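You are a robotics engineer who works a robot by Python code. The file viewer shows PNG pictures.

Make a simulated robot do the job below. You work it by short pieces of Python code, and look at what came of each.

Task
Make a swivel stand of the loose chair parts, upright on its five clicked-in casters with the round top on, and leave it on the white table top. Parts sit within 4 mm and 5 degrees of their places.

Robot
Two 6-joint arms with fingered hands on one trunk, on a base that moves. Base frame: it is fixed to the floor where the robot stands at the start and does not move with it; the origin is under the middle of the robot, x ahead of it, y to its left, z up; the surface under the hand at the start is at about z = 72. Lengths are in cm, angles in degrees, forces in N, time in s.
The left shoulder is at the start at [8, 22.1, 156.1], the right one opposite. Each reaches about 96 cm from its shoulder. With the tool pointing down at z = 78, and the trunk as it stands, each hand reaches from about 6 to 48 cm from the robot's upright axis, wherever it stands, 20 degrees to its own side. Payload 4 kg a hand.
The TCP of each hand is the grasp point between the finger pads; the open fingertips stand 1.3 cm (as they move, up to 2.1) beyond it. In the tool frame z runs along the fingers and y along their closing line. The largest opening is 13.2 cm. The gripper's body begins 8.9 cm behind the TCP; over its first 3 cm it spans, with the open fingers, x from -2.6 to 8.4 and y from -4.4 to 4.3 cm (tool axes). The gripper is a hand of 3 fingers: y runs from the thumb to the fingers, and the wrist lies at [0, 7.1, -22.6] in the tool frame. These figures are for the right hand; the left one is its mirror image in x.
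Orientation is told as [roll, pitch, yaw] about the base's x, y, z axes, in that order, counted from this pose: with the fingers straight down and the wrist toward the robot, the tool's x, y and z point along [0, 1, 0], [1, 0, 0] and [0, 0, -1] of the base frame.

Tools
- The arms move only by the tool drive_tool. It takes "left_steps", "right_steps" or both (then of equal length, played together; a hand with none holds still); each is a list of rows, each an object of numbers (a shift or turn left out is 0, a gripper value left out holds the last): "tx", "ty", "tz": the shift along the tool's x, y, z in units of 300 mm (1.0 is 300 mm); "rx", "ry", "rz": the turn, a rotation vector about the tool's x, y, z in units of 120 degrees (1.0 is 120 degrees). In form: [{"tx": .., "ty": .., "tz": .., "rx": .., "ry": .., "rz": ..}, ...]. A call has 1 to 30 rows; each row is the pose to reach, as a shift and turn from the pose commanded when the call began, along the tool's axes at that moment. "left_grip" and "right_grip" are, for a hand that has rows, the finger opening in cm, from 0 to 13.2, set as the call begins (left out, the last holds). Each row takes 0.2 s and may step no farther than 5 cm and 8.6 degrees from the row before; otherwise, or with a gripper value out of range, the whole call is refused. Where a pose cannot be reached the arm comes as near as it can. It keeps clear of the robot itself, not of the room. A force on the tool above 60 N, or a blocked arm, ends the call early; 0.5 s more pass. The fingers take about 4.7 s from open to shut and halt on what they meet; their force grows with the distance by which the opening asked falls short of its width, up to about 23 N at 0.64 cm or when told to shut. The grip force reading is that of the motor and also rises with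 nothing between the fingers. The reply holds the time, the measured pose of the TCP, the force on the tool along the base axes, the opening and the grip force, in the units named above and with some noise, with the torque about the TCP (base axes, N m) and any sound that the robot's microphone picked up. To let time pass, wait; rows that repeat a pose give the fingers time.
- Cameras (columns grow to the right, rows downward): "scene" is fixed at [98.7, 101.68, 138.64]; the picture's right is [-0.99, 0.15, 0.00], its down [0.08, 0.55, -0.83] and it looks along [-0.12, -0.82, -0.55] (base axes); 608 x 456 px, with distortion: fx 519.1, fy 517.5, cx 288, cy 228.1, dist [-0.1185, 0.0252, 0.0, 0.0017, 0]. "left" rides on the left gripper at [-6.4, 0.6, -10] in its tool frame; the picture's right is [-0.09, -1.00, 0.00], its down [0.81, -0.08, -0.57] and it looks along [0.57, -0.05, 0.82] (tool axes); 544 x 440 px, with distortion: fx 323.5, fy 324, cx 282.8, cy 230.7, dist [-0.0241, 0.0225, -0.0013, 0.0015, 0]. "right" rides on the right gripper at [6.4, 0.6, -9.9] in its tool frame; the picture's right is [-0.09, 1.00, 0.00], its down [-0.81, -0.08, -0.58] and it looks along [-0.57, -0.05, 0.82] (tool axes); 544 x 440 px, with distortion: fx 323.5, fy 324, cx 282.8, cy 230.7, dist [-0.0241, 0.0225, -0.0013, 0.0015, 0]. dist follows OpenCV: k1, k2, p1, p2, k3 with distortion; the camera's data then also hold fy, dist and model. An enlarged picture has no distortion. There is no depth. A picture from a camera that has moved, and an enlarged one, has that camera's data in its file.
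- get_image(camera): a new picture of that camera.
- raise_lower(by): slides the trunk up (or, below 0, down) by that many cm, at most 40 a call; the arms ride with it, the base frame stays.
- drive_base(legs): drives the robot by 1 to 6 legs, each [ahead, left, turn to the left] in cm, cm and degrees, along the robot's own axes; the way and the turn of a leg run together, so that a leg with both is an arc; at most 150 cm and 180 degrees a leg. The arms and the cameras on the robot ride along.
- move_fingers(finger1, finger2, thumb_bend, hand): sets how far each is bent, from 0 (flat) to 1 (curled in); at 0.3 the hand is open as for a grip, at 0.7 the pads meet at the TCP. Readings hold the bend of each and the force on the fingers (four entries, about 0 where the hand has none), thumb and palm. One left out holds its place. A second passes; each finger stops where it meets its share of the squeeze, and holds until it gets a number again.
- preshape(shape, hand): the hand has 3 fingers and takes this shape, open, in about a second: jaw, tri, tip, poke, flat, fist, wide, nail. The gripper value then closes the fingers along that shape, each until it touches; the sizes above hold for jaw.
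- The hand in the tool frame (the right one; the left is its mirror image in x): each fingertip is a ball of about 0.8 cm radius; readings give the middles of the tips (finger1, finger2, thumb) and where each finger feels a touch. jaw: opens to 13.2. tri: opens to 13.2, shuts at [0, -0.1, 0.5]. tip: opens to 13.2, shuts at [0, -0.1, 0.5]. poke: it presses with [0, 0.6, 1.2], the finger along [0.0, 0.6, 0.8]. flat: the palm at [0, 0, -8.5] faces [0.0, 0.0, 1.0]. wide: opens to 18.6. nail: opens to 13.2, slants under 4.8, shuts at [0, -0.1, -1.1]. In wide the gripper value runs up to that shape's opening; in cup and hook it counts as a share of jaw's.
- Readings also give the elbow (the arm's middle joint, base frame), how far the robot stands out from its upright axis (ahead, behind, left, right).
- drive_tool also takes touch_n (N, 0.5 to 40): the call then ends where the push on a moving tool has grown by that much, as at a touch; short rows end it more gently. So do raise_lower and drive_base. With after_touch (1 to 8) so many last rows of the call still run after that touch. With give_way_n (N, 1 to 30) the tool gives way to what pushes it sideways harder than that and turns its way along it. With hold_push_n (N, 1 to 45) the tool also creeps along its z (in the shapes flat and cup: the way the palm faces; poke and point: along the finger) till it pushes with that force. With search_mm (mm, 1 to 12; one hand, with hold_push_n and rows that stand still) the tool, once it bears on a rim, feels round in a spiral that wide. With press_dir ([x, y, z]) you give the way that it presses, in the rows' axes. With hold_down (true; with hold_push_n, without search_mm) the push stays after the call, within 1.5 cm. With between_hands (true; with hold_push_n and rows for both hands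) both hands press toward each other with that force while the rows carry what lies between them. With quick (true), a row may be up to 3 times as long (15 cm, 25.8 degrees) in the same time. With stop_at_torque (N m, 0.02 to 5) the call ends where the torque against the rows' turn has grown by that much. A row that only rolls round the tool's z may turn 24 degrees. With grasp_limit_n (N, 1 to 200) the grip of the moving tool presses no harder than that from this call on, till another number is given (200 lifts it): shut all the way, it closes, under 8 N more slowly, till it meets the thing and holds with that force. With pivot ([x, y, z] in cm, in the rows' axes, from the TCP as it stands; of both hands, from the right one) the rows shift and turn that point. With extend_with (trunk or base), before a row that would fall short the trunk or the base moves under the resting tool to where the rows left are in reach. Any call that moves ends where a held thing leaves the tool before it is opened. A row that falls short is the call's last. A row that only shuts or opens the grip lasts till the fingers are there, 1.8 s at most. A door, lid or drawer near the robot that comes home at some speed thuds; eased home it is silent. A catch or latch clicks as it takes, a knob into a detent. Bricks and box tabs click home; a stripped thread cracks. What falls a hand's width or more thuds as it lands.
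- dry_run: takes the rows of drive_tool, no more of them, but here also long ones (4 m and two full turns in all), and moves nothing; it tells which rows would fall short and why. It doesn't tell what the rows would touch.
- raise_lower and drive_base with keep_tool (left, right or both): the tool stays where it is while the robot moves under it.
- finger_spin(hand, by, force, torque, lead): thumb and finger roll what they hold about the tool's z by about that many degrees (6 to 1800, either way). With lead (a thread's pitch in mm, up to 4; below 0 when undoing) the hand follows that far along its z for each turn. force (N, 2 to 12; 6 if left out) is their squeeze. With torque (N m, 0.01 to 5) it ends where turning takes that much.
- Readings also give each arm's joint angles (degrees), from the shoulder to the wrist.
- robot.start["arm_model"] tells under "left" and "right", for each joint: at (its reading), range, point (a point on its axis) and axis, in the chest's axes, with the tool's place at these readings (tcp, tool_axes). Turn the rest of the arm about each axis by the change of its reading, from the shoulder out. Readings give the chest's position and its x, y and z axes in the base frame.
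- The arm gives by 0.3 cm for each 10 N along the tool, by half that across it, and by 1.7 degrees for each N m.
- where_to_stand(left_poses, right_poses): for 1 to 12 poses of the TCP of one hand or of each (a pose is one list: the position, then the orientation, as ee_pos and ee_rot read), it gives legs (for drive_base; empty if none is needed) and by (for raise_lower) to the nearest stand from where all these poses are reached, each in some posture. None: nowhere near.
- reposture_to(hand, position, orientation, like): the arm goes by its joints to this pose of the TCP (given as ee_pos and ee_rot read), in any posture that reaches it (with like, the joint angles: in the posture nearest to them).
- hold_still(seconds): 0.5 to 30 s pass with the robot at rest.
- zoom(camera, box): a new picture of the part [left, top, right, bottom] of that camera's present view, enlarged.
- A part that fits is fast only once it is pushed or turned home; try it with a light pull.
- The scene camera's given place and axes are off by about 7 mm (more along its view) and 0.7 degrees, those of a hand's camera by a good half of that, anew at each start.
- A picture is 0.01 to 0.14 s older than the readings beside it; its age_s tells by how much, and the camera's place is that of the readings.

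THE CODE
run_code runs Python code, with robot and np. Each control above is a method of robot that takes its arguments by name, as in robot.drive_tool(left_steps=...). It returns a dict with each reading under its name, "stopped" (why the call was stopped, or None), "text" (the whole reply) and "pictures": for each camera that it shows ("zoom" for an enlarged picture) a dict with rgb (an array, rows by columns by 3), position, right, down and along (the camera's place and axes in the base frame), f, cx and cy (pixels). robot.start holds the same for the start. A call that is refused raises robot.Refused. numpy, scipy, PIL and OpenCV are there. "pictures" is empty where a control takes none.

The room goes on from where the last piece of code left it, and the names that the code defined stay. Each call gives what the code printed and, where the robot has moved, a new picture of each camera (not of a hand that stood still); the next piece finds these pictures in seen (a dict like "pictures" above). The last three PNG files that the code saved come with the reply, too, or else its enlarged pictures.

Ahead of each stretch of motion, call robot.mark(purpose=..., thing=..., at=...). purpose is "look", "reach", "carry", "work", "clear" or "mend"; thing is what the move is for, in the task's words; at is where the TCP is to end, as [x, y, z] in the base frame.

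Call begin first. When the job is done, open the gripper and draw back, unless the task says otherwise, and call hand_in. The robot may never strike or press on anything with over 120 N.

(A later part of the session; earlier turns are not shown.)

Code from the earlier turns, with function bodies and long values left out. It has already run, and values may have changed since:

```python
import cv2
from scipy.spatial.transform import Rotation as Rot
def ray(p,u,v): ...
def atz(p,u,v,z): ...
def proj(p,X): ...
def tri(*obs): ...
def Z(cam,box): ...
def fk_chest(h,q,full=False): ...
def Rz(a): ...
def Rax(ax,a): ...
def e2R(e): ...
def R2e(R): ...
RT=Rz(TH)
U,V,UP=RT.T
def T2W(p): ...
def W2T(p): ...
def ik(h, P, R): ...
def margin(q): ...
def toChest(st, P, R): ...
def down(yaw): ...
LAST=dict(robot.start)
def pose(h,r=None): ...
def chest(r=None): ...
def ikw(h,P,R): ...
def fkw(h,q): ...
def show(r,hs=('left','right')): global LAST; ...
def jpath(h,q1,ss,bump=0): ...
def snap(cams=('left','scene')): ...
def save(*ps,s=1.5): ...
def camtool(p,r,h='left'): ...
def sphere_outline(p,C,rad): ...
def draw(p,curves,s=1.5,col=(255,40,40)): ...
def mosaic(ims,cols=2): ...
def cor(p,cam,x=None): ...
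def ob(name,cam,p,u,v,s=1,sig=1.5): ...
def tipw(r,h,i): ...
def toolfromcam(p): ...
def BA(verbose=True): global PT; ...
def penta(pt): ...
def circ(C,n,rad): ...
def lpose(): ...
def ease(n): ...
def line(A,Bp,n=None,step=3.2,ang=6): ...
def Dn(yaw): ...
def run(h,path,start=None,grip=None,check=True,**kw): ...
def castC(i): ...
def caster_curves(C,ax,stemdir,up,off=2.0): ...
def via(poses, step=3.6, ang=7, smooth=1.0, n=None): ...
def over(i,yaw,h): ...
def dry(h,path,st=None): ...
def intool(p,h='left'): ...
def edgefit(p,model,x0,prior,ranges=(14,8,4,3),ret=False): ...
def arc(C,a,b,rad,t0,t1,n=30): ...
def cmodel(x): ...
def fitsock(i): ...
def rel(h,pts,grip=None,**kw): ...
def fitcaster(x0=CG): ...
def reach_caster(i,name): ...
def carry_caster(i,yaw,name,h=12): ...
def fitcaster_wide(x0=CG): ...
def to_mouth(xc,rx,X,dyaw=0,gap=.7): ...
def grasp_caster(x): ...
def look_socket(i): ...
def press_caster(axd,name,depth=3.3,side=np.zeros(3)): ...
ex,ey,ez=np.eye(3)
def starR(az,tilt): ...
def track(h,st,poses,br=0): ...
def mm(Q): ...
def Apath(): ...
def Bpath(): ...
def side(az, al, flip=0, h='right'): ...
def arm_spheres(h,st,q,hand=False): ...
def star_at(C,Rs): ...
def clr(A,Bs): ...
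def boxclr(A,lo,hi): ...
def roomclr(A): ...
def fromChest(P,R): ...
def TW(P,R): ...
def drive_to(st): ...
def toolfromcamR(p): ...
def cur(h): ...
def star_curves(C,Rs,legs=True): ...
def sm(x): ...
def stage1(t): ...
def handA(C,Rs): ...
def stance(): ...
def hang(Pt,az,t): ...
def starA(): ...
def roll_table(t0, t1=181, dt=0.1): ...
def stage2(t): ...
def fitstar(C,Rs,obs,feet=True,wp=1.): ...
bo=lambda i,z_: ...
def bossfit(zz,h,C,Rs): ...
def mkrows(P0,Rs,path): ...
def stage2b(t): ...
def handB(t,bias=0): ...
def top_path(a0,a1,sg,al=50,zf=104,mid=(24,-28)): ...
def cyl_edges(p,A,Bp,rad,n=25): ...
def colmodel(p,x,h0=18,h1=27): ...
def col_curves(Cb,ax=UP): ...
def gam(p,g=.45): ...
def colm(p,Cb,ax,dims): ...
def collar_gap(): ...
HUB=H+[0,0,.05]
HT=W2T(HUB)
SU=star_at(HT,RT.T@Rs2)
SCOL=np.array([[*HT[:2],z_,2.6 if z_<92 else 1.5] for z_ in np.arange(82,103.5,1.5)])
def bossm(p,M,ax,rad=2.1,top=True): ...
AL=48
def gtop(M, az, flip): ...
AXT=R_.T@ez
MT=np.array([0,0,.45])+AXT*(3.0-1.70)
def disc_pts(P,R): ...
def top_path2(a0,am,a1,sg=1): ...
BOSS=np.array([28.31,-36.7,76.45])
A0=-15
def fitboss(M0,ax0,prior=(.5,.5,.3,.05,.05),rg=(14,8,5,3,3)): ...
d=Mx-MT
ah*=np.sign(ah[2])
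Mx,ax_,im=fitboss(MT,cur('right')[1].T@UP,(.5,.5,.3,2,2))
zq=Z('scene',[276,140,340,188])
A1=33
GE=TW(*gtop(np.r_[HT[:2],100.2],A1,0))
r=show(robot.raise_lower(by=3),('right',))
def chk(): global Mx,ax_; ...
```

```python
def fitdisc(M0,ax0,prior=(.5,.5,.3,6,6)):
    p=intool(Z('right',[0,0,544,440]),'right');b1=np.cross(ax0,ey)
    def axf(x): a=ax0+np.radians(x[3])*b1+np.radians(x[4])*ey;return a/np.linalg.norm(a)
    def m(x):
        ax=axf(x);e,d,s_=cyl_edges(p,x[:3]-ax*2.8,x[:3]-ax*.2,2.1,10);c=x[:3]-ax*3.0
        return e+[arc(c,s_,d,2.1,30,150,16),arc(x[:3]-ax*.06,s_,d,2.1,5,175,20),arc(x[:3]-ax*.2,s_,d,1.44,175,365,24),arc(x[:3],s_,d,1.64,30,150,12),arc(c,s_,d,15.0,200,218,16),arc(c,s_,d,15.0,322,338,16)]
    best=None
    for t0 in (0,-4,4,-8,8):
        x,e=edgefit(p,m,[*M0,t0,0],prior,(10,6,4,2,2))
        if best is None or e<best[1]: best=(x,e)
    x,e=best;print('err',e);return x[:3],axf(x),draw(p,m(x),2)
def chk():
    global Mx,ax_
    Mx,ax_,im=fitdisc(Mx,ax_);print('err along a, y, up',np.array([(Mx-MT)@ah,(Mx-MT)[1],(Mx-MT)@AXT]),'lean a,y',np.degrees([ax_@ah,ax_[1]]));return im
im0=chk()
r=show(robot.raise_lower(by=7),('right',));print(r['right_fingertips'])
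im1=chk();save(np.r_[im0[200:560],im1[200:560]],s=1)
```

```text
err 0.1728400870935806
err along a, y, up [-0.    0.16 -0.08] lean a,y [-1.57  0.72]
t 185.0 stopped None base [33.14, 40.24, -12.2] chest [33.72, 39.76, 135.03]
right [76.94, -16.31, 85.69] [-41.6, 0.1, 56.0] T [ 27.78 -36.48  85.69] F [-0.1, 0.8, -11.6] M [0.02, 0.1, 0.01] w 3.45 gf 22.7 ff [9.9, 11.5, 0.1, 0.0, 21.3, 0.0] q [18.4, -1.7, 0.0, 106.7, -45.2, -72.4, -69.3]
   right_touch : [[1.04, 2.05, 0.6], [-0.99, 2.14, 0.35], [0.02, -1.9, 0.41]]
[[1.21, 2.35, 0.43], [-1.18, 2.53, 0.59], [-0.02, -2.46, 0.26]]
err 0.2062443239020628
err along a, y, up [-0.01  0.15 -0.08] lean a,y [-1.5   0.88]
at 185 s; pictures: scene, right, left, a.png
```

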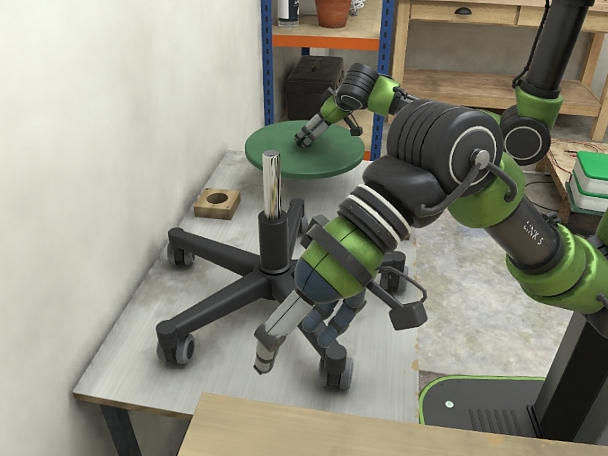

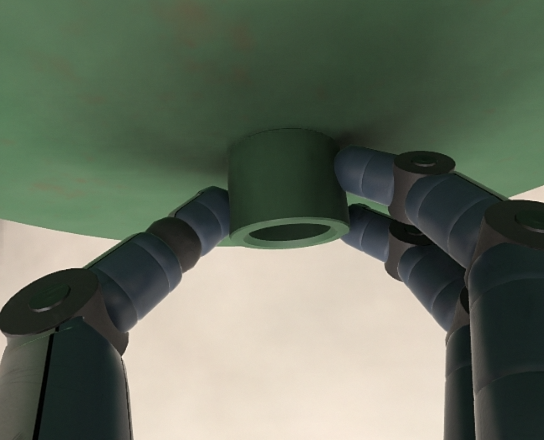

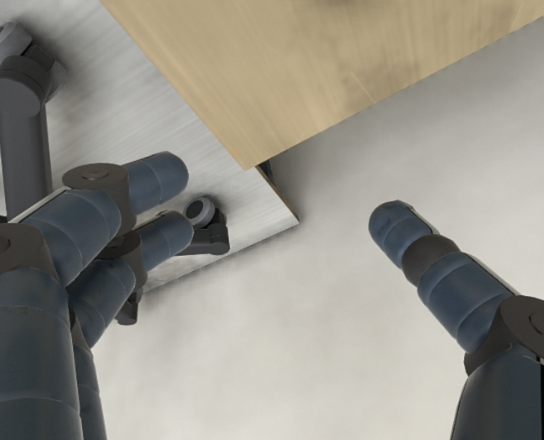

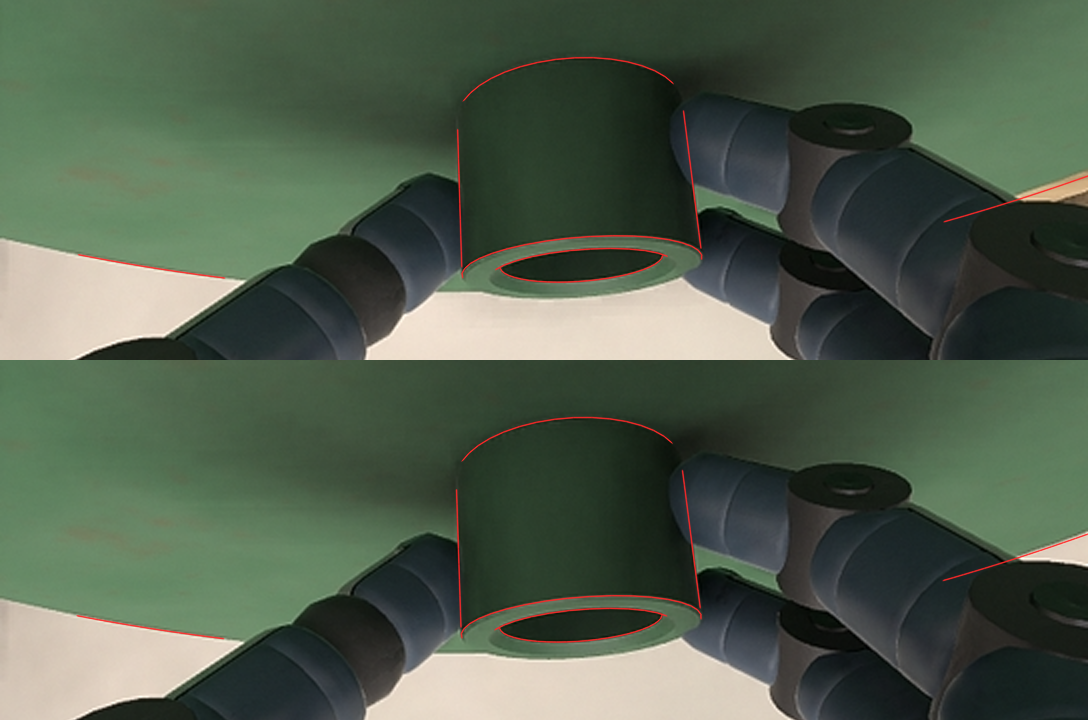

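```python
def flip_pose(s):
    az=A0+(12-A0)*s*s;R=Rax(Rz(az)@[0,-1,0],8*np.sin(np.pi*s))@side(az,-AL,180+180*s)
    M=np.array([BOSS[0]+(25-BOSS[0])*s,BOSS[1]+(-22-BOSS[1])*s*s,86.6+(103-86.6)*(1-(1-s)**1.8)]);return M-R@MT,R
tp=[flip_pose(s) for s in ease(30)];st_=stance();Q=track('right',st_,tp)
cl=np.array([[clr(arm_spheres('right',st_,q),SU),roomclr(arm_spheres('right',st_,q)),clr(disc_pts(P,R),SU),clr(disc_pts(P,R),SCOL),roomclr(disc_pts(P,R))] for (P,R),q in zip(tp,Q)]);print(cl.min(0),mm(Q))
assert cl.min()>3 and mm(Q)>3
r=run('right',[TW(*p) for p in tp]);print(r['right_fingertips'])
im1=chk();save(im1[150:600],s=1)
```

```text
[15.95  5.65  8.09 16.06  4.98] 16.37032782030795
t 192.0 stopped None base [33.15, 40.24, -12.2] chest [33.71, 39.8, 135.04]
right [78.67, -1.57, 104.08] [138.0, 0.0, -97.0] T [ 24.62 -21.98 104.08] F [0.4, -0.5, -10.8] M [0.01, 0.15, -0.02] w 3.46 gf 23.2 ff [8.7, 16.6, 0.0, 0.0, 22.5, 0.1] q [30.1, -2.7, 0.0, 82.2, 124.7, -93.3, -46.2]
   right_touch : [[0.91, 1.78, 0.51], [-0.91, 1.97, 0.36], [0.02, -1.99, 0.41]]
   right joints allow a turn about the tool's z of : [60.0, -100.0]
[[1.18, 2.28, 0.46], [-1.22, 2.44, 0.36], [0.03, -2.44, 0.38]]
err 0.17919340068699954
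err along a, y, up [-0.42  0.15  0.27] lean a,y [2.79 1.7 ]
at 192 s; pictures: scene, right, a.png
```

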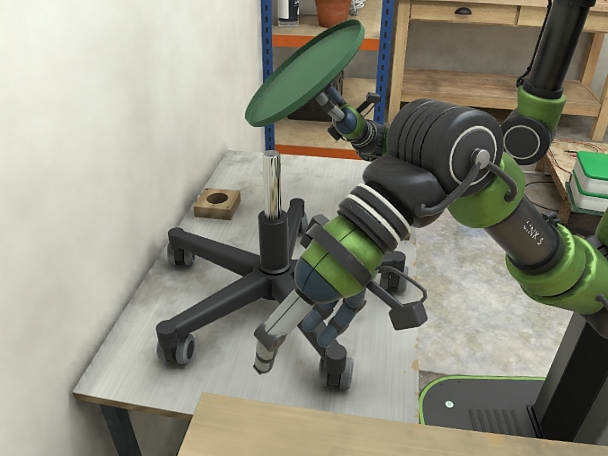

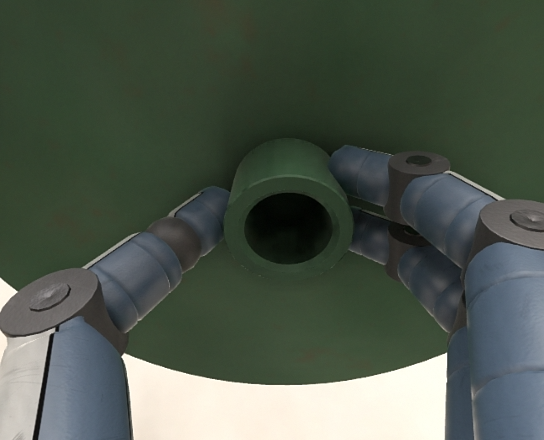

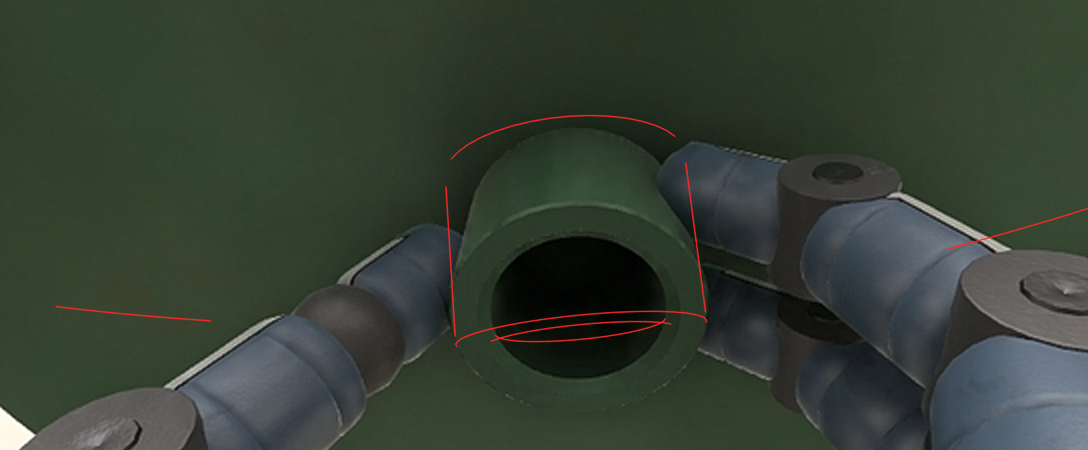

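```python
def fitdisc2(M0,ax0,arcs=((255,288),(228,233)),tries=(0,-4,4),prior=(.5,.5,.5,6,6)):
    p=intool(Z('right',[0,0,544,440]),'right');b1=np.cross(ax0,ey)
    def axf(x): a=ax0+np.radians(x[3])*b1+np.radians(x[4])*ey;return a/np.linalg.norm(a)
    def m(x):
        ax=axf(x);e,d,s_=cyl_edges(p,x[:3]-ax*2.8,x[:3]-ax*.2,2.1,10);c=x[:3]-ax*3.0
        return [arc(c,s_,d,2.1,50,130,16),arc(x[:3]-ax*.06,s_,d,2.1,20,160,20),arc(x[:3]-ax*.2,s_,d,1.44,0,355,40)]+[arc(c,s_,d,15.0,a_,b_,24) for a_,b_ in arcs]
    best=None
    for t0 in tries:
        for dx in (0,.3,-.3):
            x,e=edgefit(gam(p),m,[*(M0+[dx,0,0]),t0,0],prior,(14,10,6,4,2,2))
            if best is None or e<best[1]: best=(x,e)
    x,e=best;print('err',e,'mouth',x[:3],'axis',axf(x));return x[:3],axf(x),draw(gam(p),m(x),2)
Mx,ax_,im=fitdisc2(np.array([0,.1,-1.6]),np.array([0,0,-1.]),arcs=((240,300),));save(im,s=1)
P,R=cur('right');print(W2T(P+R@Mx),RT.T@R@ax_)
```

```text
err 0.028842565474520035 mouth [-0.22  0.14 -1.19] axis [-0.02  0.   -1.  ]
[ 24.03 -22.35 103.  ] [-0.64 -0.14 -0.76]
at 192 s; pictures: a.png
```

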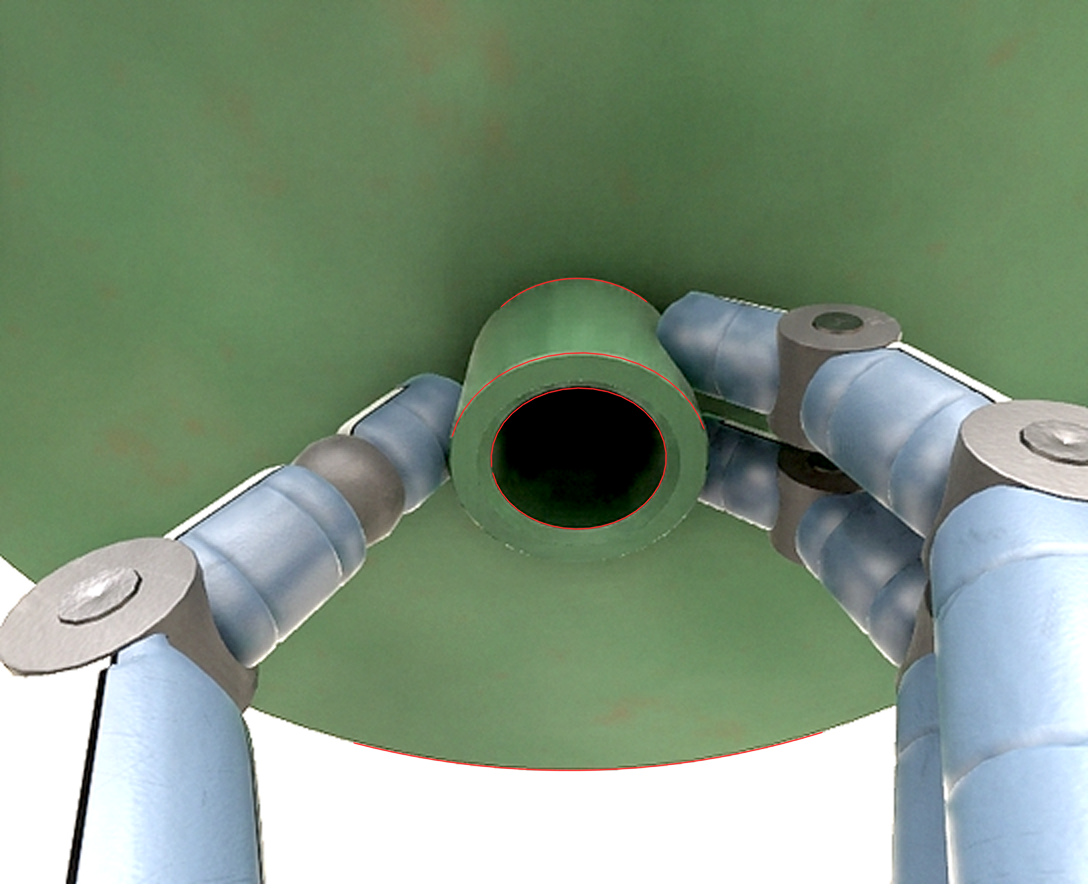

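```python
A1=33;AZL=A1+67;dL=Rz(AZL)@ex;aV=Rz(A1)@ex
RL=np.array([np.cross(-ez,-dL),-ez,-dL]).T
DT=Mx-ax_*3.0
def rlevel(D): R=side(A1,-89,0);return np.array(D,float)-R@DT,R
NAIL=np.array([1.55,3.4,1.55])
def rtilt(D,al):
    P,R=rlevel(D);N=P+R@NAIL;R2=side(A1,-al,0);return N-R2@NAIL,R2
def lgrip(D,out=0): return np.array(D,float)+dL*(12.8+out)+[0,0,.7],RL
st_=stance();D1=np.array([20,-2.5,111.5]);D2=np.r_[HT[:2],107.5];D3=np.r_[HT[:2],103.2]
seqR=[rlevel(D1),rtilt(D1,75),rtilt(D1,60),rtilt(D1,45),rtilt(D2,45),rtilt(D3,45)];seqL=[lgrip(D1,8),lgrip(D1),lgrip(D1),lgrip(D1),lgrip(D2),lgrip(D3),lgrip(D3,9)]
QR=track('right',st_,seqR);QL=track('left',st_,seqL)
for (P,R),q,ql in zip(seqR,QR,QL):
    a_=arm_spheres('right',st_,q);b_=arm_spheres('left',st_,ql)
    print(P.round(1),q.round(),'R star %.1f col %.1f room %.1f'%(clr(a_,SU),clr(a_,SCOL),roomclr(a_)),ql.round(),'L star %.1f room %.1f arms %.1f'%(clr(b_,SU),roomclr(b_),clr(a_,b_)))
str_=cur('right');stl=cur('left')
pr=via([str_,TW(*(rlevel([22,-15,110])[0],side(18,-80,0))),TW(*seqR[0])],n=18);pl=via([stl,TW(*seqL[0])],n=18)
Q=track('right',st_,[(W2T(P),RT.T@R) for P,R in pr]);Q2=track('left',st_,[(W2T(P),RT.T@R) for P,R in pl])
def dpts(P,R):
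    c=W2T(P+R@(DT-ax_*.7));pts=np.concatenate([circ(c,RT.T@R@ax_,r_) for r_ in (14.5,13,11,9)]);return np.c_[pts,np.full(len(pts),.9)]
print(mm(Q),mm(Q2),min(clr(dpts(*p),SCOL) for p in pr),min(clr(arm_spheres('right',st_,q),SU) for q in Q),min(roomclr(arm_spheres('right',st_,q)) for q in Q),min(roomclr(arm_spheres('left',st_,q)) for q in Q2))
print(robot.dry_run(right_steps=mkrows(*str_,pr+[TW(*p) for p in seqR[1:]+seqR[-1:]]),left_steps=mkrows(*stl,pl+[TW(*p) for p in seqL[1:]]))['text'])
```

```text
[ 19.8  -2.5 109.7] [  -6.   15.    0.   59.  138. -114.  -84.] R star -0.1 col 9.5 room 6.0 [ 14.   7.   0. 101. 131. -87. 110.] L star 18.8 room 13.8 arms 28.2
[ 19.4  -2.7 109.4] [  -3.    5.    0.   73.  136. -103.  -71.] R star 3.3 col 13.3 room 6.4 [  3.   5.   0. 102. 129. -78. 104.] L star 17.0 room 14.3 arms 27.2
[ 19.   -3.  109.2] [  1.  -4.   0.  87. 131. -92. -56.] R star 8.2 col 17.6 room 8.3 [  3.   5.   0. 102. 129. -78. 104.] L star 17.0 room 14.3 arms 28.1
[ 18.5  -3.3 109.1] [  6. -12.   0. 101. 123. -84. -38.] R star 13.9 col 21.8 room 11.5 [  3.   5.   0. 102. 129. -78. 104.] L star 17.0 room 14.3 arms 28.7
[ 24.6   9.7 105.1] [-14.   3.   0.  79. 128. -72. -56.] R star 5.5 col 7.4 room 7.7 [ 16.  20.   0.  76. 132. -96. 103.] L star 17.0 room 14.1 arms 29.5
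[ 24.6   9.7 100.8] [-14.   5.   0.  69. 130. -77. -62.] R star 3.4 col 7.3 room 3.5 [  16.   20.    0.   68.  131. -101.   98.] L star 14.8 room 9.9 arms 30.6
0.6639818439065408 -77.65891671653631 6.455241380155536 -0.08889824838709082 4.41245134046423 13.57129272438338
left hand would fall short: row 7, 8, 9, 10, 11, 12, 13, 14, 15, 16, 17, 18, 19, 20, 21, 22, 23, 24 (row 7: joint 6 at its end (1 is at the shoulder); short by 1.6 cm and 9.0 degrees; another posture of the arm reaches the last pose; with extend_with the robot looks for a place from which the rows are in reach)
left fingertips at the last pose, as now bent (base frame): [[95.2, 49.6, 99.9], [92.8, 50.0, 99.9], [94.0, 49.9, 108.0]]
right fingertips at the last pose, as now bent (base frame): [[89.1, 26.1, 102.0], [90.7, 26.4, 100.3], [88.7, 31.0, 101.1]]
at 192 s; pictures: scene
```

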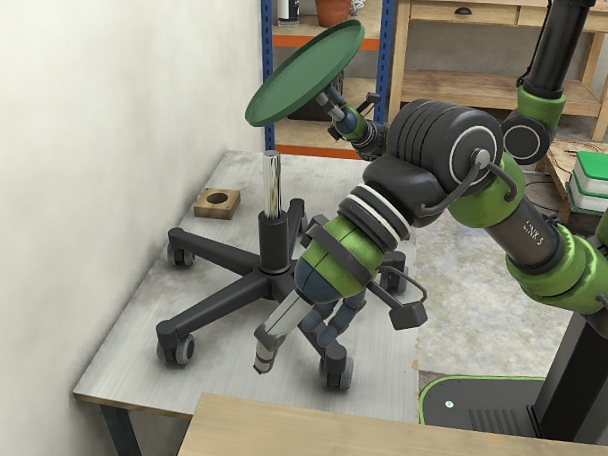

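```python
RL=np.array([np.cross(ez,-dL),ez,-dL]).T
for D1 in (np.array([18,-2.5,115.]),np.array([17,0,115.]),np.array([15,3,115.]),np.array([20,-1,116.])):
    seqR=[rlevel(D1),rtilt(D1,75),rtilt(D1,45),rtilt(D2,45),rtilt(D3,45),rtilt(D3,45)];seqL=[lgrip(D1,8),lgrip(D1),lgrip(D1),lgrip(D2),lgrip(D3),lgrip(D3,9)]
    QR=track('right',st_,seqR);QL=track('left',st_,seqL);print(D1)
    for (P,R),q,ql in zip(seqR,QR,QL):
        a_=arm_spheres('right',st_,q);b_=arm_spheres('left',st_,ql)
        print(P.round(1),q.round(),'R star %.1f col %.1f room %.1f'%(clr(a_,SU),clr(a_,SCOL),roomclr(a_)),ql.round(),'L star %.1f room %.1f arms %.1f'%(clr(b_,SU),roomclr(b_),clr(a_,b_)))
```

```text
[ 18.   -2.5 115. ]
[ 17.8  -2.5 113.2] [  -6.   10.    0.   73.  140. -108.  -79.] R star 3.9 col 10.6 room 9.5 [  15.   16.    0.  121.   67. -126.  -55.] L star 24.7 room 14.8 arms 30.0
[ 17.4  -2.7 112.9] [ -3.   1.   0.  84. 137. -97. -66.] R star 7.0 col 14.8 room 9.9 [   3.   15.    0.  123.   61. -119.  -50.] L star 24.1 room 15.4 arms 28.9
[ 16.5  -3.3 112.6] [  6. -15.   0. 109. 122. -81. -34.] R star 17.3 col 23.5 room 15.0 [   3.   15.    0.  123.   61. -119.  -50.] L star 24.1 room 15.4 arms 31.9
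[ 24.6   9.7 105.1] [-14.   3.   0.  79. 128. -72. -56.] R star 5.5 col 7.4 room 7.7 [  16.   24.    0.   94.   57. -117.  -75.] L star 22.1 room 16.7 arms 29.1
[ 24.6   9.7 100.8] [-14.   5.   0.  69. 130. -77. -62.] R star 3.4 col 7.3 room 3.5 [  16.   22.    0.   90.   54. -114.  -81.] L star 20.8 room 16.1 arms 30.5
[ 24.6   9.7 100.8] [-14.   5.   0.  69. 130. -77. -62.] R star 3.4 col 7.3 room 3.5 [  26.   26.    0.   83.   54. -119.  -89.] L star 23.6 room 17.2 arms 33.3
[ 17.   0. 115.]
[ 16.8   0.  113.2] [ -10.    9.    0.   73.  140. -105.  -82.] R star 4.4 col 8.7 room 9.5 [  19.   16.    0.  121.   69. -128.  -56.] L star 25.1 room 14.6 arms 30.5
[ 16.4  -0.2 112.9] [ -7.   0.   0.  85. 137. -95. -69.] R star 7.8 col 13.4 room 9.9 [   7.   14.    0.  124.   63. -121.  -51.] L star 24.5 room 15.0 arms 29.6
[ 15.5  -0.8 112.6] [  0. -17.   0. 110. 123. -77. -37.] R star 16.4 col 22.3 room 15.0 [   7.   14.    0.  124.   63. -121.  -51.] L star 24.5 room 15.0 arms 30.7
[ 24.6   9.7 105.1] [-14.   3.   0.  79. 128. -72. -56.] R star 5.5 col 7.4 room 7.7 [  16.   24.    0.   94.   57. -117.  -75.] L star 22.1 room 16.7 arms 29.1
[ 24.6   9.7 100.8] [-14.   5.   0.  69. 130. -77. -62.] R star 3.4 col 7.3 room 3.5 [  16.   22.    0.   90.   54. -114.  -81.] L star 20.8 room 16.1 arms 30.5
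[ 24.6   9.7 100.8] [-14.   5.   0.  69. 130. -77. -62.] R star 3.4 col 7.3 room 3.5 [  26.   26.    0.   83.   54. -119.  -89.] L star 23.6 room 17.2 arms 33.3
[ 15.   3. 115.]
[ 14.8   3.  113.2] [ -14.    8.    0.   75.  139. -102.  -85.] R star 5.7 col 7.2 room 9.5 [  24.   16.    0.  122.   72. -131.  -57.] L star 25.5 room 14.4 arms 31.3
[ 14.4   2.8 112.9] [-12.  -2.   0.  87. 138. -91. -73.] R star 7.4 col 12.7 room 9.9 [  12.   13.    0.  126.   66. -125.  -52.] L star 25.2 room 14.5 arms 28.9
[ 13.5   2.2 112.6] [ -7. -19.   0. 112. 124. -71. -41.] R star 14.2 col 21.8 room 15.0 [  12.   13.    0.  126.   66. -125.  -52.] L star 25.2 room 14.5 arms 28.3
[ 24.6   9.7 105.1] [-14.   3.   0.  79. 128. -72. -56.] R star 5.5 col 7.4 room 7.7 [  16.   24.    0.   94.   57. -117.  -75.] L star 22.1 room 16.7 arms 29.1
[ 24.6   9.7 100.8] [-14.   5.   0.  69. 130. -77. -62.] R star 3.4 col 7.3 room 3.5 [  16.   22.    0.   90.   54. -114.  -81.] L star 20.8 room 16.1 arms 30.5
[ 24.6   9.7 100.8] [-14.   5.   0.  69. 130. -77. -62.] R star 3.4 col 7.3 room 3.5 [  26.   26.    0.   83.   54. -119.  -89.] L star 23.6 room 17.2 arms 33.3
[ 20.  -1. 116.]
[ 19.8  -1.  114.2] [  -7.   13.    0.   69.  140. -107.  -80.] R star 4.1 col 8.7 room 10.5 [  16.   20.    0.  117.   67. -126.  -55.] L star 24.0 room 15.6 arms 30.4
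[ 19.4  -1.2 113.9] [ -5.   4.   0.  82. 137. -96. -67.] R star 6.5 col 12.9 room 10.9 [   5.   19.    0.  119.   62. -120.  -51.] L star 23.5 room 16.0 arms 29.2
[ 18.5  -1.8 113.6] [  3. -12.   0. 108. 122. -77. -34.] R star 16.3 col 21.1 room 16.0 [   5.   19.    0.  119.   62. -120.  -51.] L star 23.5 room 16.0 arms 31.8
[ 24.6   9.7 105.1] [-14.   3.   0.  79. 128. -72. -56.] R star 5.5 col 7.4 room 7.7 [  16.   24.    0.   94.   57. -117.  -75.] L star 22.1 room 16.7 arms 29.1
[ 24.6   9.7 100.8] [-14.   5.   0.  69. 130. -77. -62.] R star 3.4 col 7.3 room 3.5 [  16.   22.    0.   90.   54. -114.  -81.] L star 20.8 room 16.1 arms 30.5
[ 24.6   9.7 100.8] [-14.   5.   0.  69. 130. -77. -62.] R star 3.4 col 7.3 room 3.5 [  26.   26.    0.   83.   54. -119.  -89.] L star 23.6 room 17.2 arms 33.3
at 192 s; pictures: none, as the robot has not moved
```

```python
RL=np.array([np.cross(-ez,-dL),-ez,-dL]).T;D1=np.array([19,-1,115.5])
seqR=[rlevel(D1),rtilt(D1,75),rtilt(D1,45),rtilt(D2,45),rtilt(D3,45),rtilt(D3,45)];seqL=[lgrip(D1,8),lgrip(D1),lgrip(D1),lgrip(D2),lgrip(D3),lgrip(D3,9)]
QL=track('left',st_,seqL,1);print(QL.round())
q0=np.array(LAST['left_joint angles']);f0=fkw('left',q0);eP=stl[0]-f0[0];eR=Rot.from_matrix(stl[1]@f0[1].T).as_rotvec()
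N=27;pl=[]
for s in ease(N):
    P,R=fkw('left',q0+(QL[0]-q0)*s);pl.append((P+eP*(1-s),Rot.from_rotvec(eR*(1-s)).as_matrix()@R))
print(np.array([W2T(p) for p,_ in pl])[::3].round(),max(np.degrees(Rot.from_matrix(a[1].T@b[1]).magnitude()) for a,b in zip(pl,pl[1:])),max(np.linalg.norm(a[0]-b[0]) for a,b in zip(pl,pl[1:])))
pr=via([str_,TW(rlevel([22,-15,113])[0],side(18,-76,0)),TW(*seqR[0])],n=N)
Q=track('right',st_,[(W2T(P),RT.T@R) for P,R in pr])
print(mm(Q),min(clr(dpts(*p),SCOL) for p in pr),min(clr(arm_spheres('right',st_,q),SU) for q in Q),min(roomclr(arm_spheres('right',st_,q)) for q in Q))
rr=mkrows(*str_,pr);rl=mkrows(*stl,pl)
print(robot.dry_run(right_steps=rr,left_steps=rl)['text'])
print(robot.dry_run(left_steps=mkrows(*stl,pl+[TW(*p) for p in seqL[2:5]]))['text'])
```

```text
[[ 16.   8.   0. 107. -48.  84. -63.]
 [  5.   6.   0. 109. -52.  76. -69.]
 [  5.   6.   0. 109. -52.  76. -69.]
 [ 16.  20.   0.  76. -48.  96. -77.]
 [ 16.  20.   0.  68. -49. 101. -82.]
 [ 26.  26.   0.  60. -49. 110. -78.]]
[[ 17.  46. 101.]
 [ 21.  48. 104.]
 [ 26.  50. 109.]
 [ 29.  49. 115.]
 [ 31.  45. 121.]
 [ 30.  38. 125.]
 [ 26.  30. 125.]
 [ 22.  24. 122.]
 [ 18.  21. 118.]] 7.330509997588622 2.7440237764573907
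8.33074271897685 9.437903830854422 3.530406667143242 5.739795430418837
every row is in reach
left fingertips at the last pose, as now bent (base frame): [[84.5, 40.1, 112.2], [82.1, 40.5, 112.2], [83.3, 40.4, 120.3]]
right fingertips at the last pose, as now bent (base frame): [[79.4, 17.7, 114.3], [81.7, 18.2, 114.1], [79.4, 22.7, 114.1]]
every row is in reach
left fingertips at the last pose, as now bent (base frame): [[93.8, 40.8, 100.0], [91.5, 41.1, 100.0], [92.6, 41.1, 108.1]]
at 192 s; pictures: scene
```

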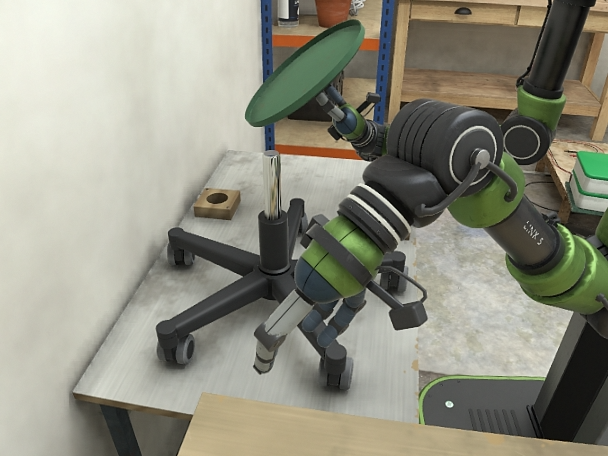

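```python
robot.mark(purpose='mend',thing='round top',at=T2W(lgrip(D1)[0]).tolist())
r=show(robot.drive_tool(right_steps=rr,left_steps=rl,left_grip=5.0));print(r['right_fingertips'])
Mx,ax_,im=fitdisc2(Mx,ax_,arcs=((240,300),))
P,R=cur('right');Dw=P+R@(Mx-3*ax_);nw=-R@ax_;print('disc',W2T(Dw),np.degrees(RT.T@nw)[:2])
pL=cor(Z('left',[0,0,544,440]),'left')
def disc_curves(Dw,nw): return [circ(Dw+nw*h_,nw,rad) for h_,rad in [(0,15.0),(1.4,15.0),(-3,2.1)]]
save(im[::2,::2],draw(pL,disc_curves(Dw,nw)+col_curves(HUB-[0,0,6])[2:],2),s=1)
```

```text
t 198.6 stopped None base [33.15, 40.24, -12.2] chest [33.91, 39.73, 135.12]
left [83.41, 40.9, 116.18] [152.8, 89.8, -125.9] T [ 15.27  19.72 116.18] F [-0.4, 0.4, -1.0] M [0.05, -0.02, 0.02] w 4.95 gf 0.0 ff [0.0, 0.0, 0.0, 0.0, 0.1, 0.0] q [16.4, 6.7, 0.0, 108.0, -48.4, 83.6, -63.0]
right [79.95, 20.24, 113.63] [178.8, -0.3, -75.9] T [ 18.73  -0.94 113.63] F [-1.2, 0.3, -10.9] M [0.02, -0.02, 0.01] w 3.52 gf 23.4 ff [12.7, 13.4, 0.1, 0.0, 23.0, 0.0] q [-7.5, 11.0, 0.0, 72.6, 139.9, -106.1, -79.2]
   right_touch : [[0.89, 1.78, 0.45], [-0.82, 1.97, 0.44], [0.05, -1.97, 0.28]]
   left joints allow a turn about the tool's z of : [50.0, -160.0]
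   right joints allow a turn about the tool's z of : [10.0, -80.0]
[[1.16, 2.32, 0.35], [-1.19, 2.42, 0.37], [0.06, -2.41, 0.33]]
err 0.20195604218895064 mouth [-0.29  0.14 -1.21] axis [-0.07 -0.   -1.  ]
disc [ 18.9   -1.03 115.49] [-2.46 -1.32]
at 199 s; pictures: scene, right, left, a.png, b.png
```

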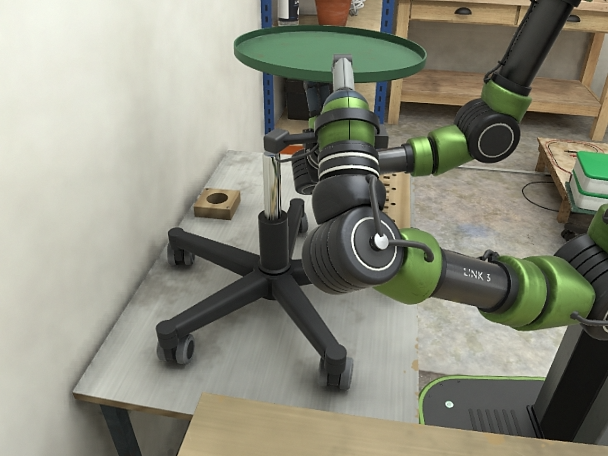

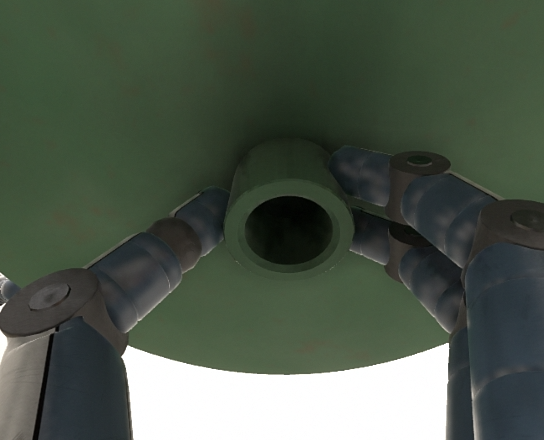

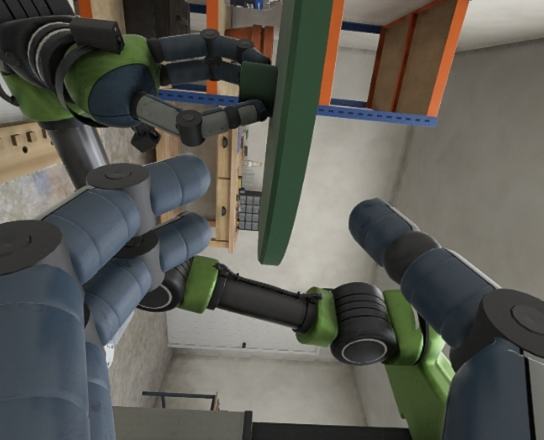

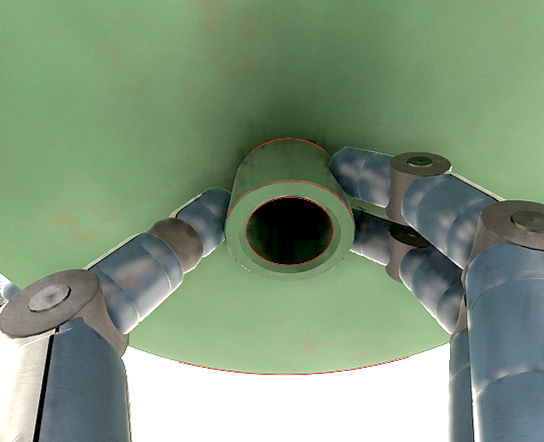

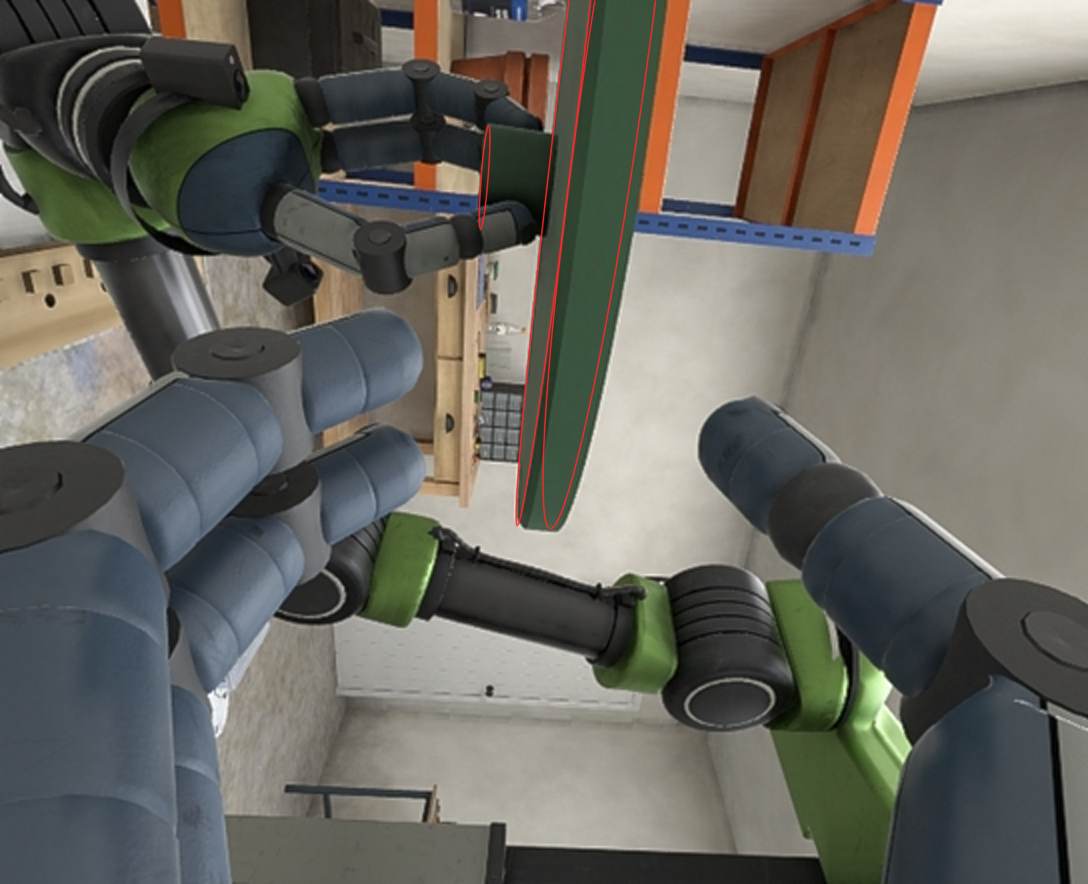

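```python
zq=cor(Z('scene',[225,0,435,110]),'scene');zq2=cor(Z('scene',[290,12,350,57]),'scene')
print('px/cm height at far rim',proj(zq2,Dw-15*V)-proj(zq2,Dw-15*V+UP))
save(draw(zq,disc_curves(Dw,nw)[:2],2),zq2,s=1)
```

```text
px/cm height at far rim [[-2.55 55.26]]
at 199 s; pictures: a.png, b.png
```

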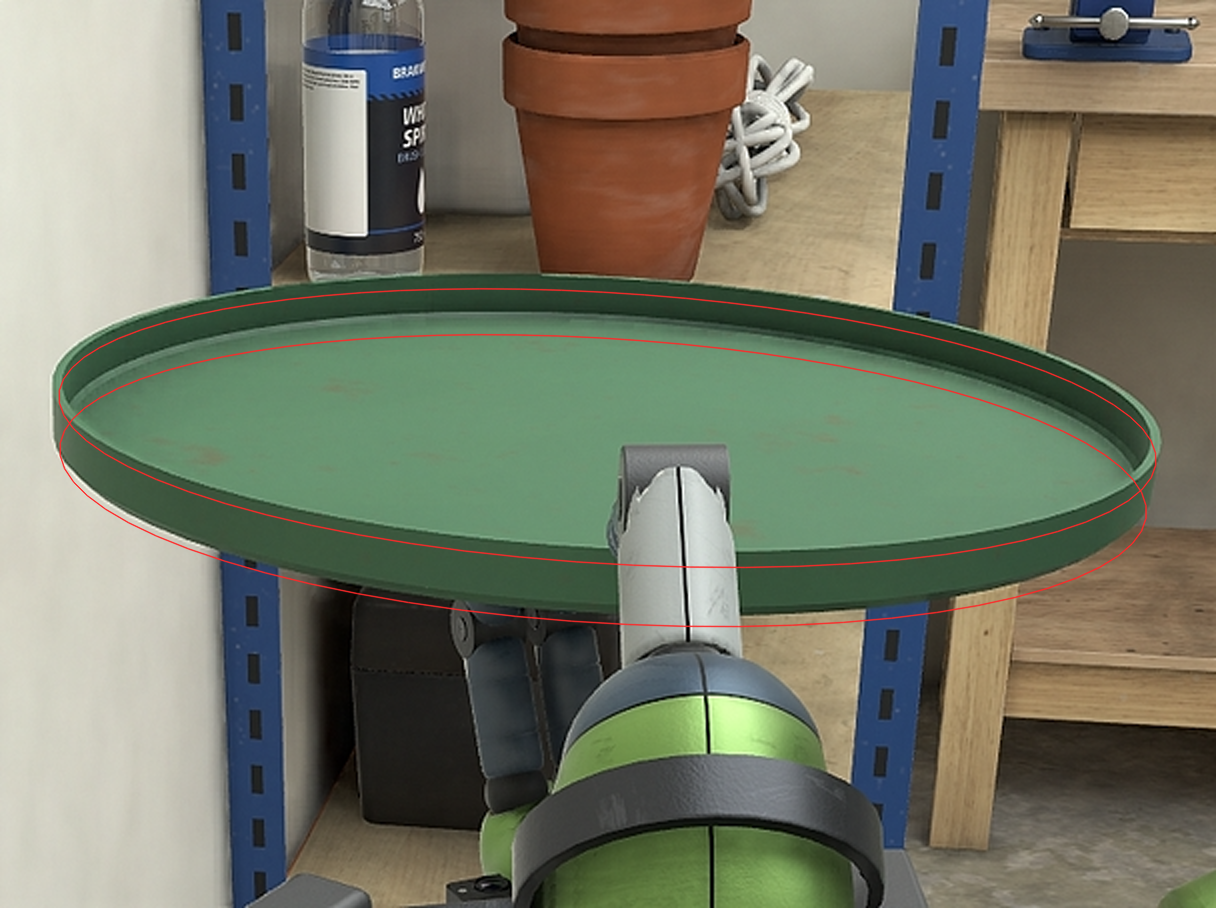

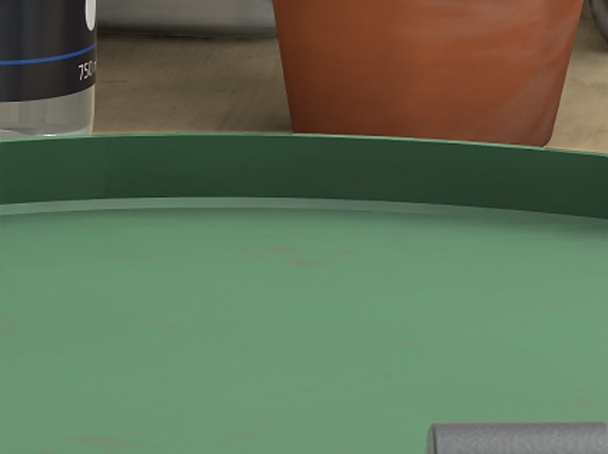

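```python
str_=cur('right');stl=cur('left');W_=Rot.from_rotvec(np.cross(nw,UP)*.9).as_matrix()
pr=line(str_,(Dw+W_@(str_[0]-Dw),W_@str_[1]),n=3);pr+=[pr[-1]]*3
GL=Dw+RT@dL*12.1+[0,0,.2];pl=line(stl,(GL,RT@RL),n=6)
r=show(robot.drive_tool(right_steps=mkrows(*str_,pr),left_steps=mkrows(*stl,pl)))
Mx,ax_,im=fitdisc2(Mx,ax_,arcs=((240,300),))
P,R=cur('right');Dw=P+R@(Mx-3*ax_);nw=-R@ax_;print('disc',W2T(Dw),np.degrees(RT.T@nw)[:2])
pL=cor(Z('left',[0,0,544,440]),'left');Pl,Rl=cur('left');print('plate mid in left tool y',Rl[:,1]@(Dw+nw*.2+(np.eye(3)-np.outer(nw,nw))@(Pl-Dw)-Pl))
def front(p,c): return c[(c-p['position'])@p['along']>2]
save(draw(pL,[front(pL,c_) for c_ in disc_curves(Dw,nw)],2),s=1)
```

```text
t 200.2 stopped None base [33.15, 40.24, -12.2] chest [33.89, 39.7, 135.12]
left [81.78, 31.96, 115.77] [143.6, 89.8, -135.3] T [ 16.64  10.73 115.77] F [0.5, 0.2, 0.1] M [-0.03, 0.0, 0.04] w 4.95 gf 0.0 ff [0.1, 0.0, 0.0, 0.0, 0.0, 0.0] q [3.9, 4.9, 0.0, 109.7, -52.1, 75.2, -70.1]
right [79.8, 20.19, 113.79] [176.6, 0.0, -75.9] T [ 18.6   -1.04 113.79] F [-0.3, 0.2, -10.6] M [0.01, -0.02, -0.02] w 3.5 gf 23.0 ff [13.6, 12.3, 0.1, 0.1, 22.8, 0.0] q [-7.2, 9.4, 0.0, 74.6, 140.1, -104.2, -77.2]
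   right_touch : [[0.86, 1.87, 0.33], [-0.93, 1.98, 0.36], [0.01, -1.9, 0.23]]
   left joints allow a turn about the tool's z of : [60.0, -170.0]
   right joints allow a turn about the tool's z of : [10.0, -80.0]
err 0.22583503846003325 mouth [-0.41  0.16 -1.17] axis [-0.15  0.01 -0.99]
disc [ 18.78  -1.15 115.52] [-4.42 -2.51]
plate mid in left tool y -0.3221005219366498
at 200 s; pictures: scene, left, a.png
```

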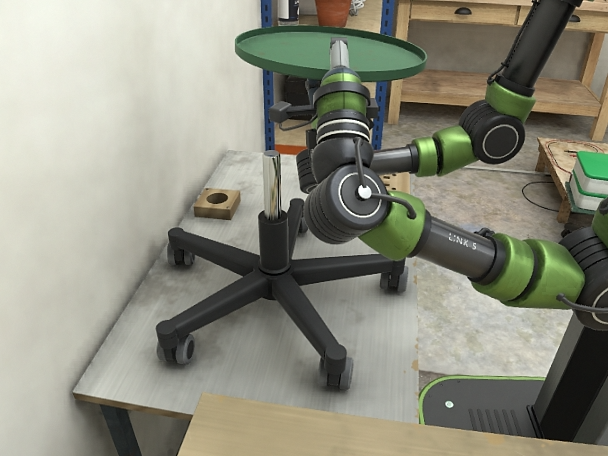

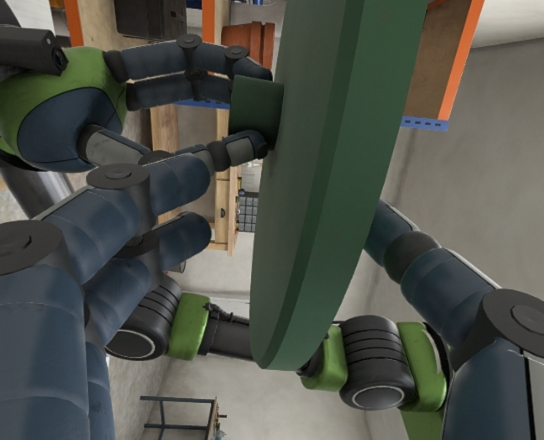

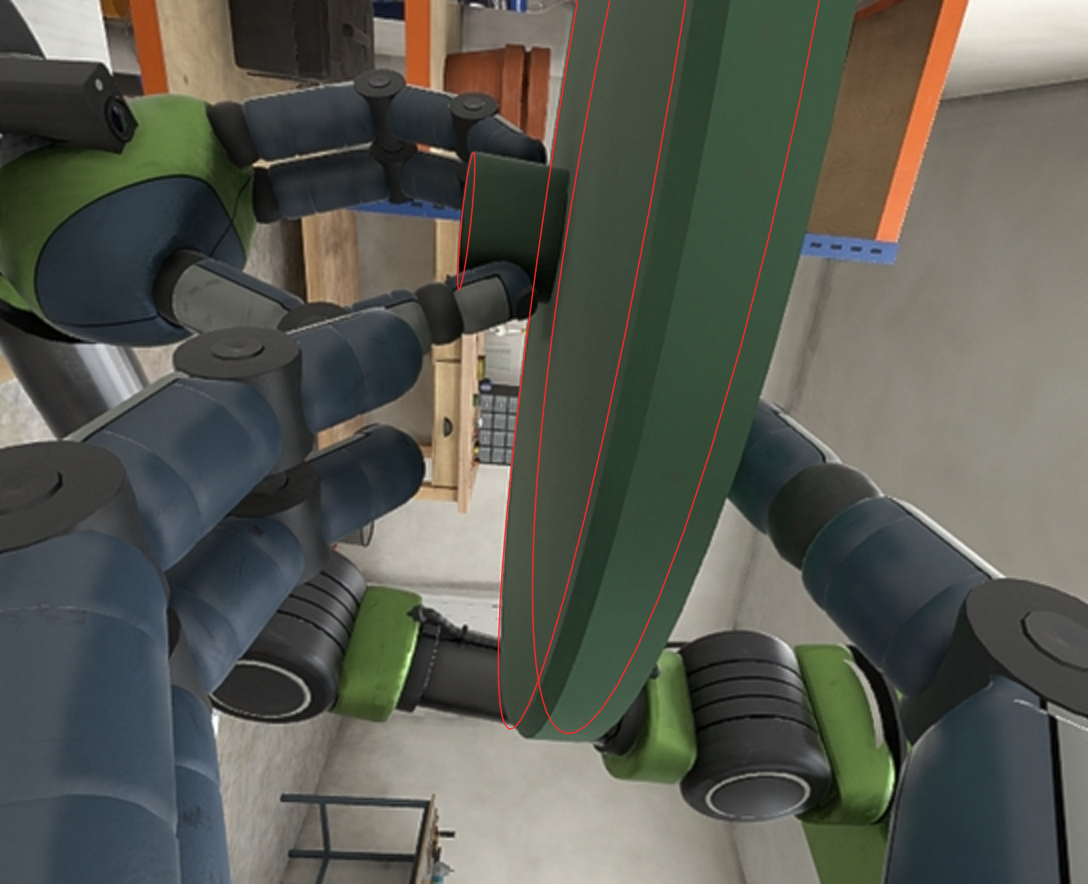

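```python
r=rel('left',[(0,0,0)]*4,grip=0);show(r,('right',));print(r['left_fingertips'],r['right_fingertips'])
def look_disc(arcs=((240,300),),tries=(0,-4,4)):
    global Mx,ax_,Dw,nw
    Mx,ax_,im=fitdisc2(Mx,ax_,arcs=arcs,tries=tries)
    P,R=cur('right');Dw=P+R@(Mx-3*ax_);nw=-R@ax_;print('disc',W2T(Dw),np.degrees(RT.T@nw)[:2])
    pL=cor(Z('left',[0,0,544,440]),'left');Pl,Rl=cur('left');print('plate mid in left tool y',Rl[:,1]@(Dw+nw*.2+(np.eye(3)-np.outer(nw,nw))@(Pl-Dw)-Pl),'centre in left tool',Rl.T@(Dw-Pl))
    save(mosaic([cv2.resize(im,None,fx=.7,fy=.7,interpolation=cv2.INTER_AREA),draw(pL,[front(pL,c_) for c_ in disc_curves(Dw,nw)],1.4)]),s=1)
look_disc()
```

```text
t 203.2 stopped None base [33.15, 40.24, -12.2] chest [33.89, 39.7, 135.12]
left [81.82, 31.92, 115.79] [-109.6, 89.7, -29.0] T [ 16.69  10.71 115.79] F [-1.2, -2.2, 0.6] M [0.01, 0.02, 0.0] w 0.15 gf 23.1 ff [10.6, 10.5, 0.0, 0.0, 21.1, 0.1] q [3.8, 5.0, 0.0, 109.6, -52.2, 75.5, -70.4]
   left_mean force : [-0.02, -0.46, 0.05]
   left_touch : [[-1.1, 0.09, 0.38], [1.15, 0.15, 0.47], [-0.02, -0.18, 0.29]]
   right_mean force : [0.11, 0.28, -10.87]
   right_touch : [[0.9, 1.81, 0.44], [-0.89, 1.97, 0.39], [0.01, -1.96, 0.3]]
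   left joints allow a turn about the tool's z of : [60.0, -170.0]
t 203.2 stopped None base [33.15, 40.24, -12.2] chest [33.89, 39.7, 135.12]
right [79.81, 20.24, 113.79] [176.5, 0.0, -75.8] T [ 18.6   -0.99 113.79] F [0.9, 1.2, -10.8] M [-0.07, 0.03, -0.02] w 3.54 gf 23.0 ff [12.5, 12.4, 0.0, 0.0, 24.2, 0.0] q [-7.2, 9.4, 0.0, 74.7, 139.9, -104.2, -77.2]
   left_mean force : [-0.02, -0.46, 0.05]
   left_touch : [[-1.1, 0.09, 0.38], [1.15, 0.15, 0.47], [-0.02, -0.18, 0.29]]
   right_mean force : [0.11, 0.28, -10.87]
   right_touch : [[0.9, 1.81, 0.44], [-0.89, 1.97, 0.39], [0.01, -1.96, 0.3]]
   left joints allow a turn about the tool's z of : [60.0, -170.0]
[[-1.18, 0.59, 0.27], [1.23, 0.71, 0.48], [-0.01, -0.82, 0.32]] [[1.16, 2.32, 0.35], [-1.23, 2.45, 0.51], [0.06, -2.41, 0.33]]
err 0.1342475723552417 mouth [-0.37  0.18 -1.19] axis [-0.11  0.01 -0.99]
disc [ 18.81  -1.01 115.56] [-2.93 -1.03]
plate mid in left tool y -0.09537262322970602 centre in left tool [-0.12  0.23 11.89]
tile 762 619
at 203 s; pictures: scene, left, a.png
```

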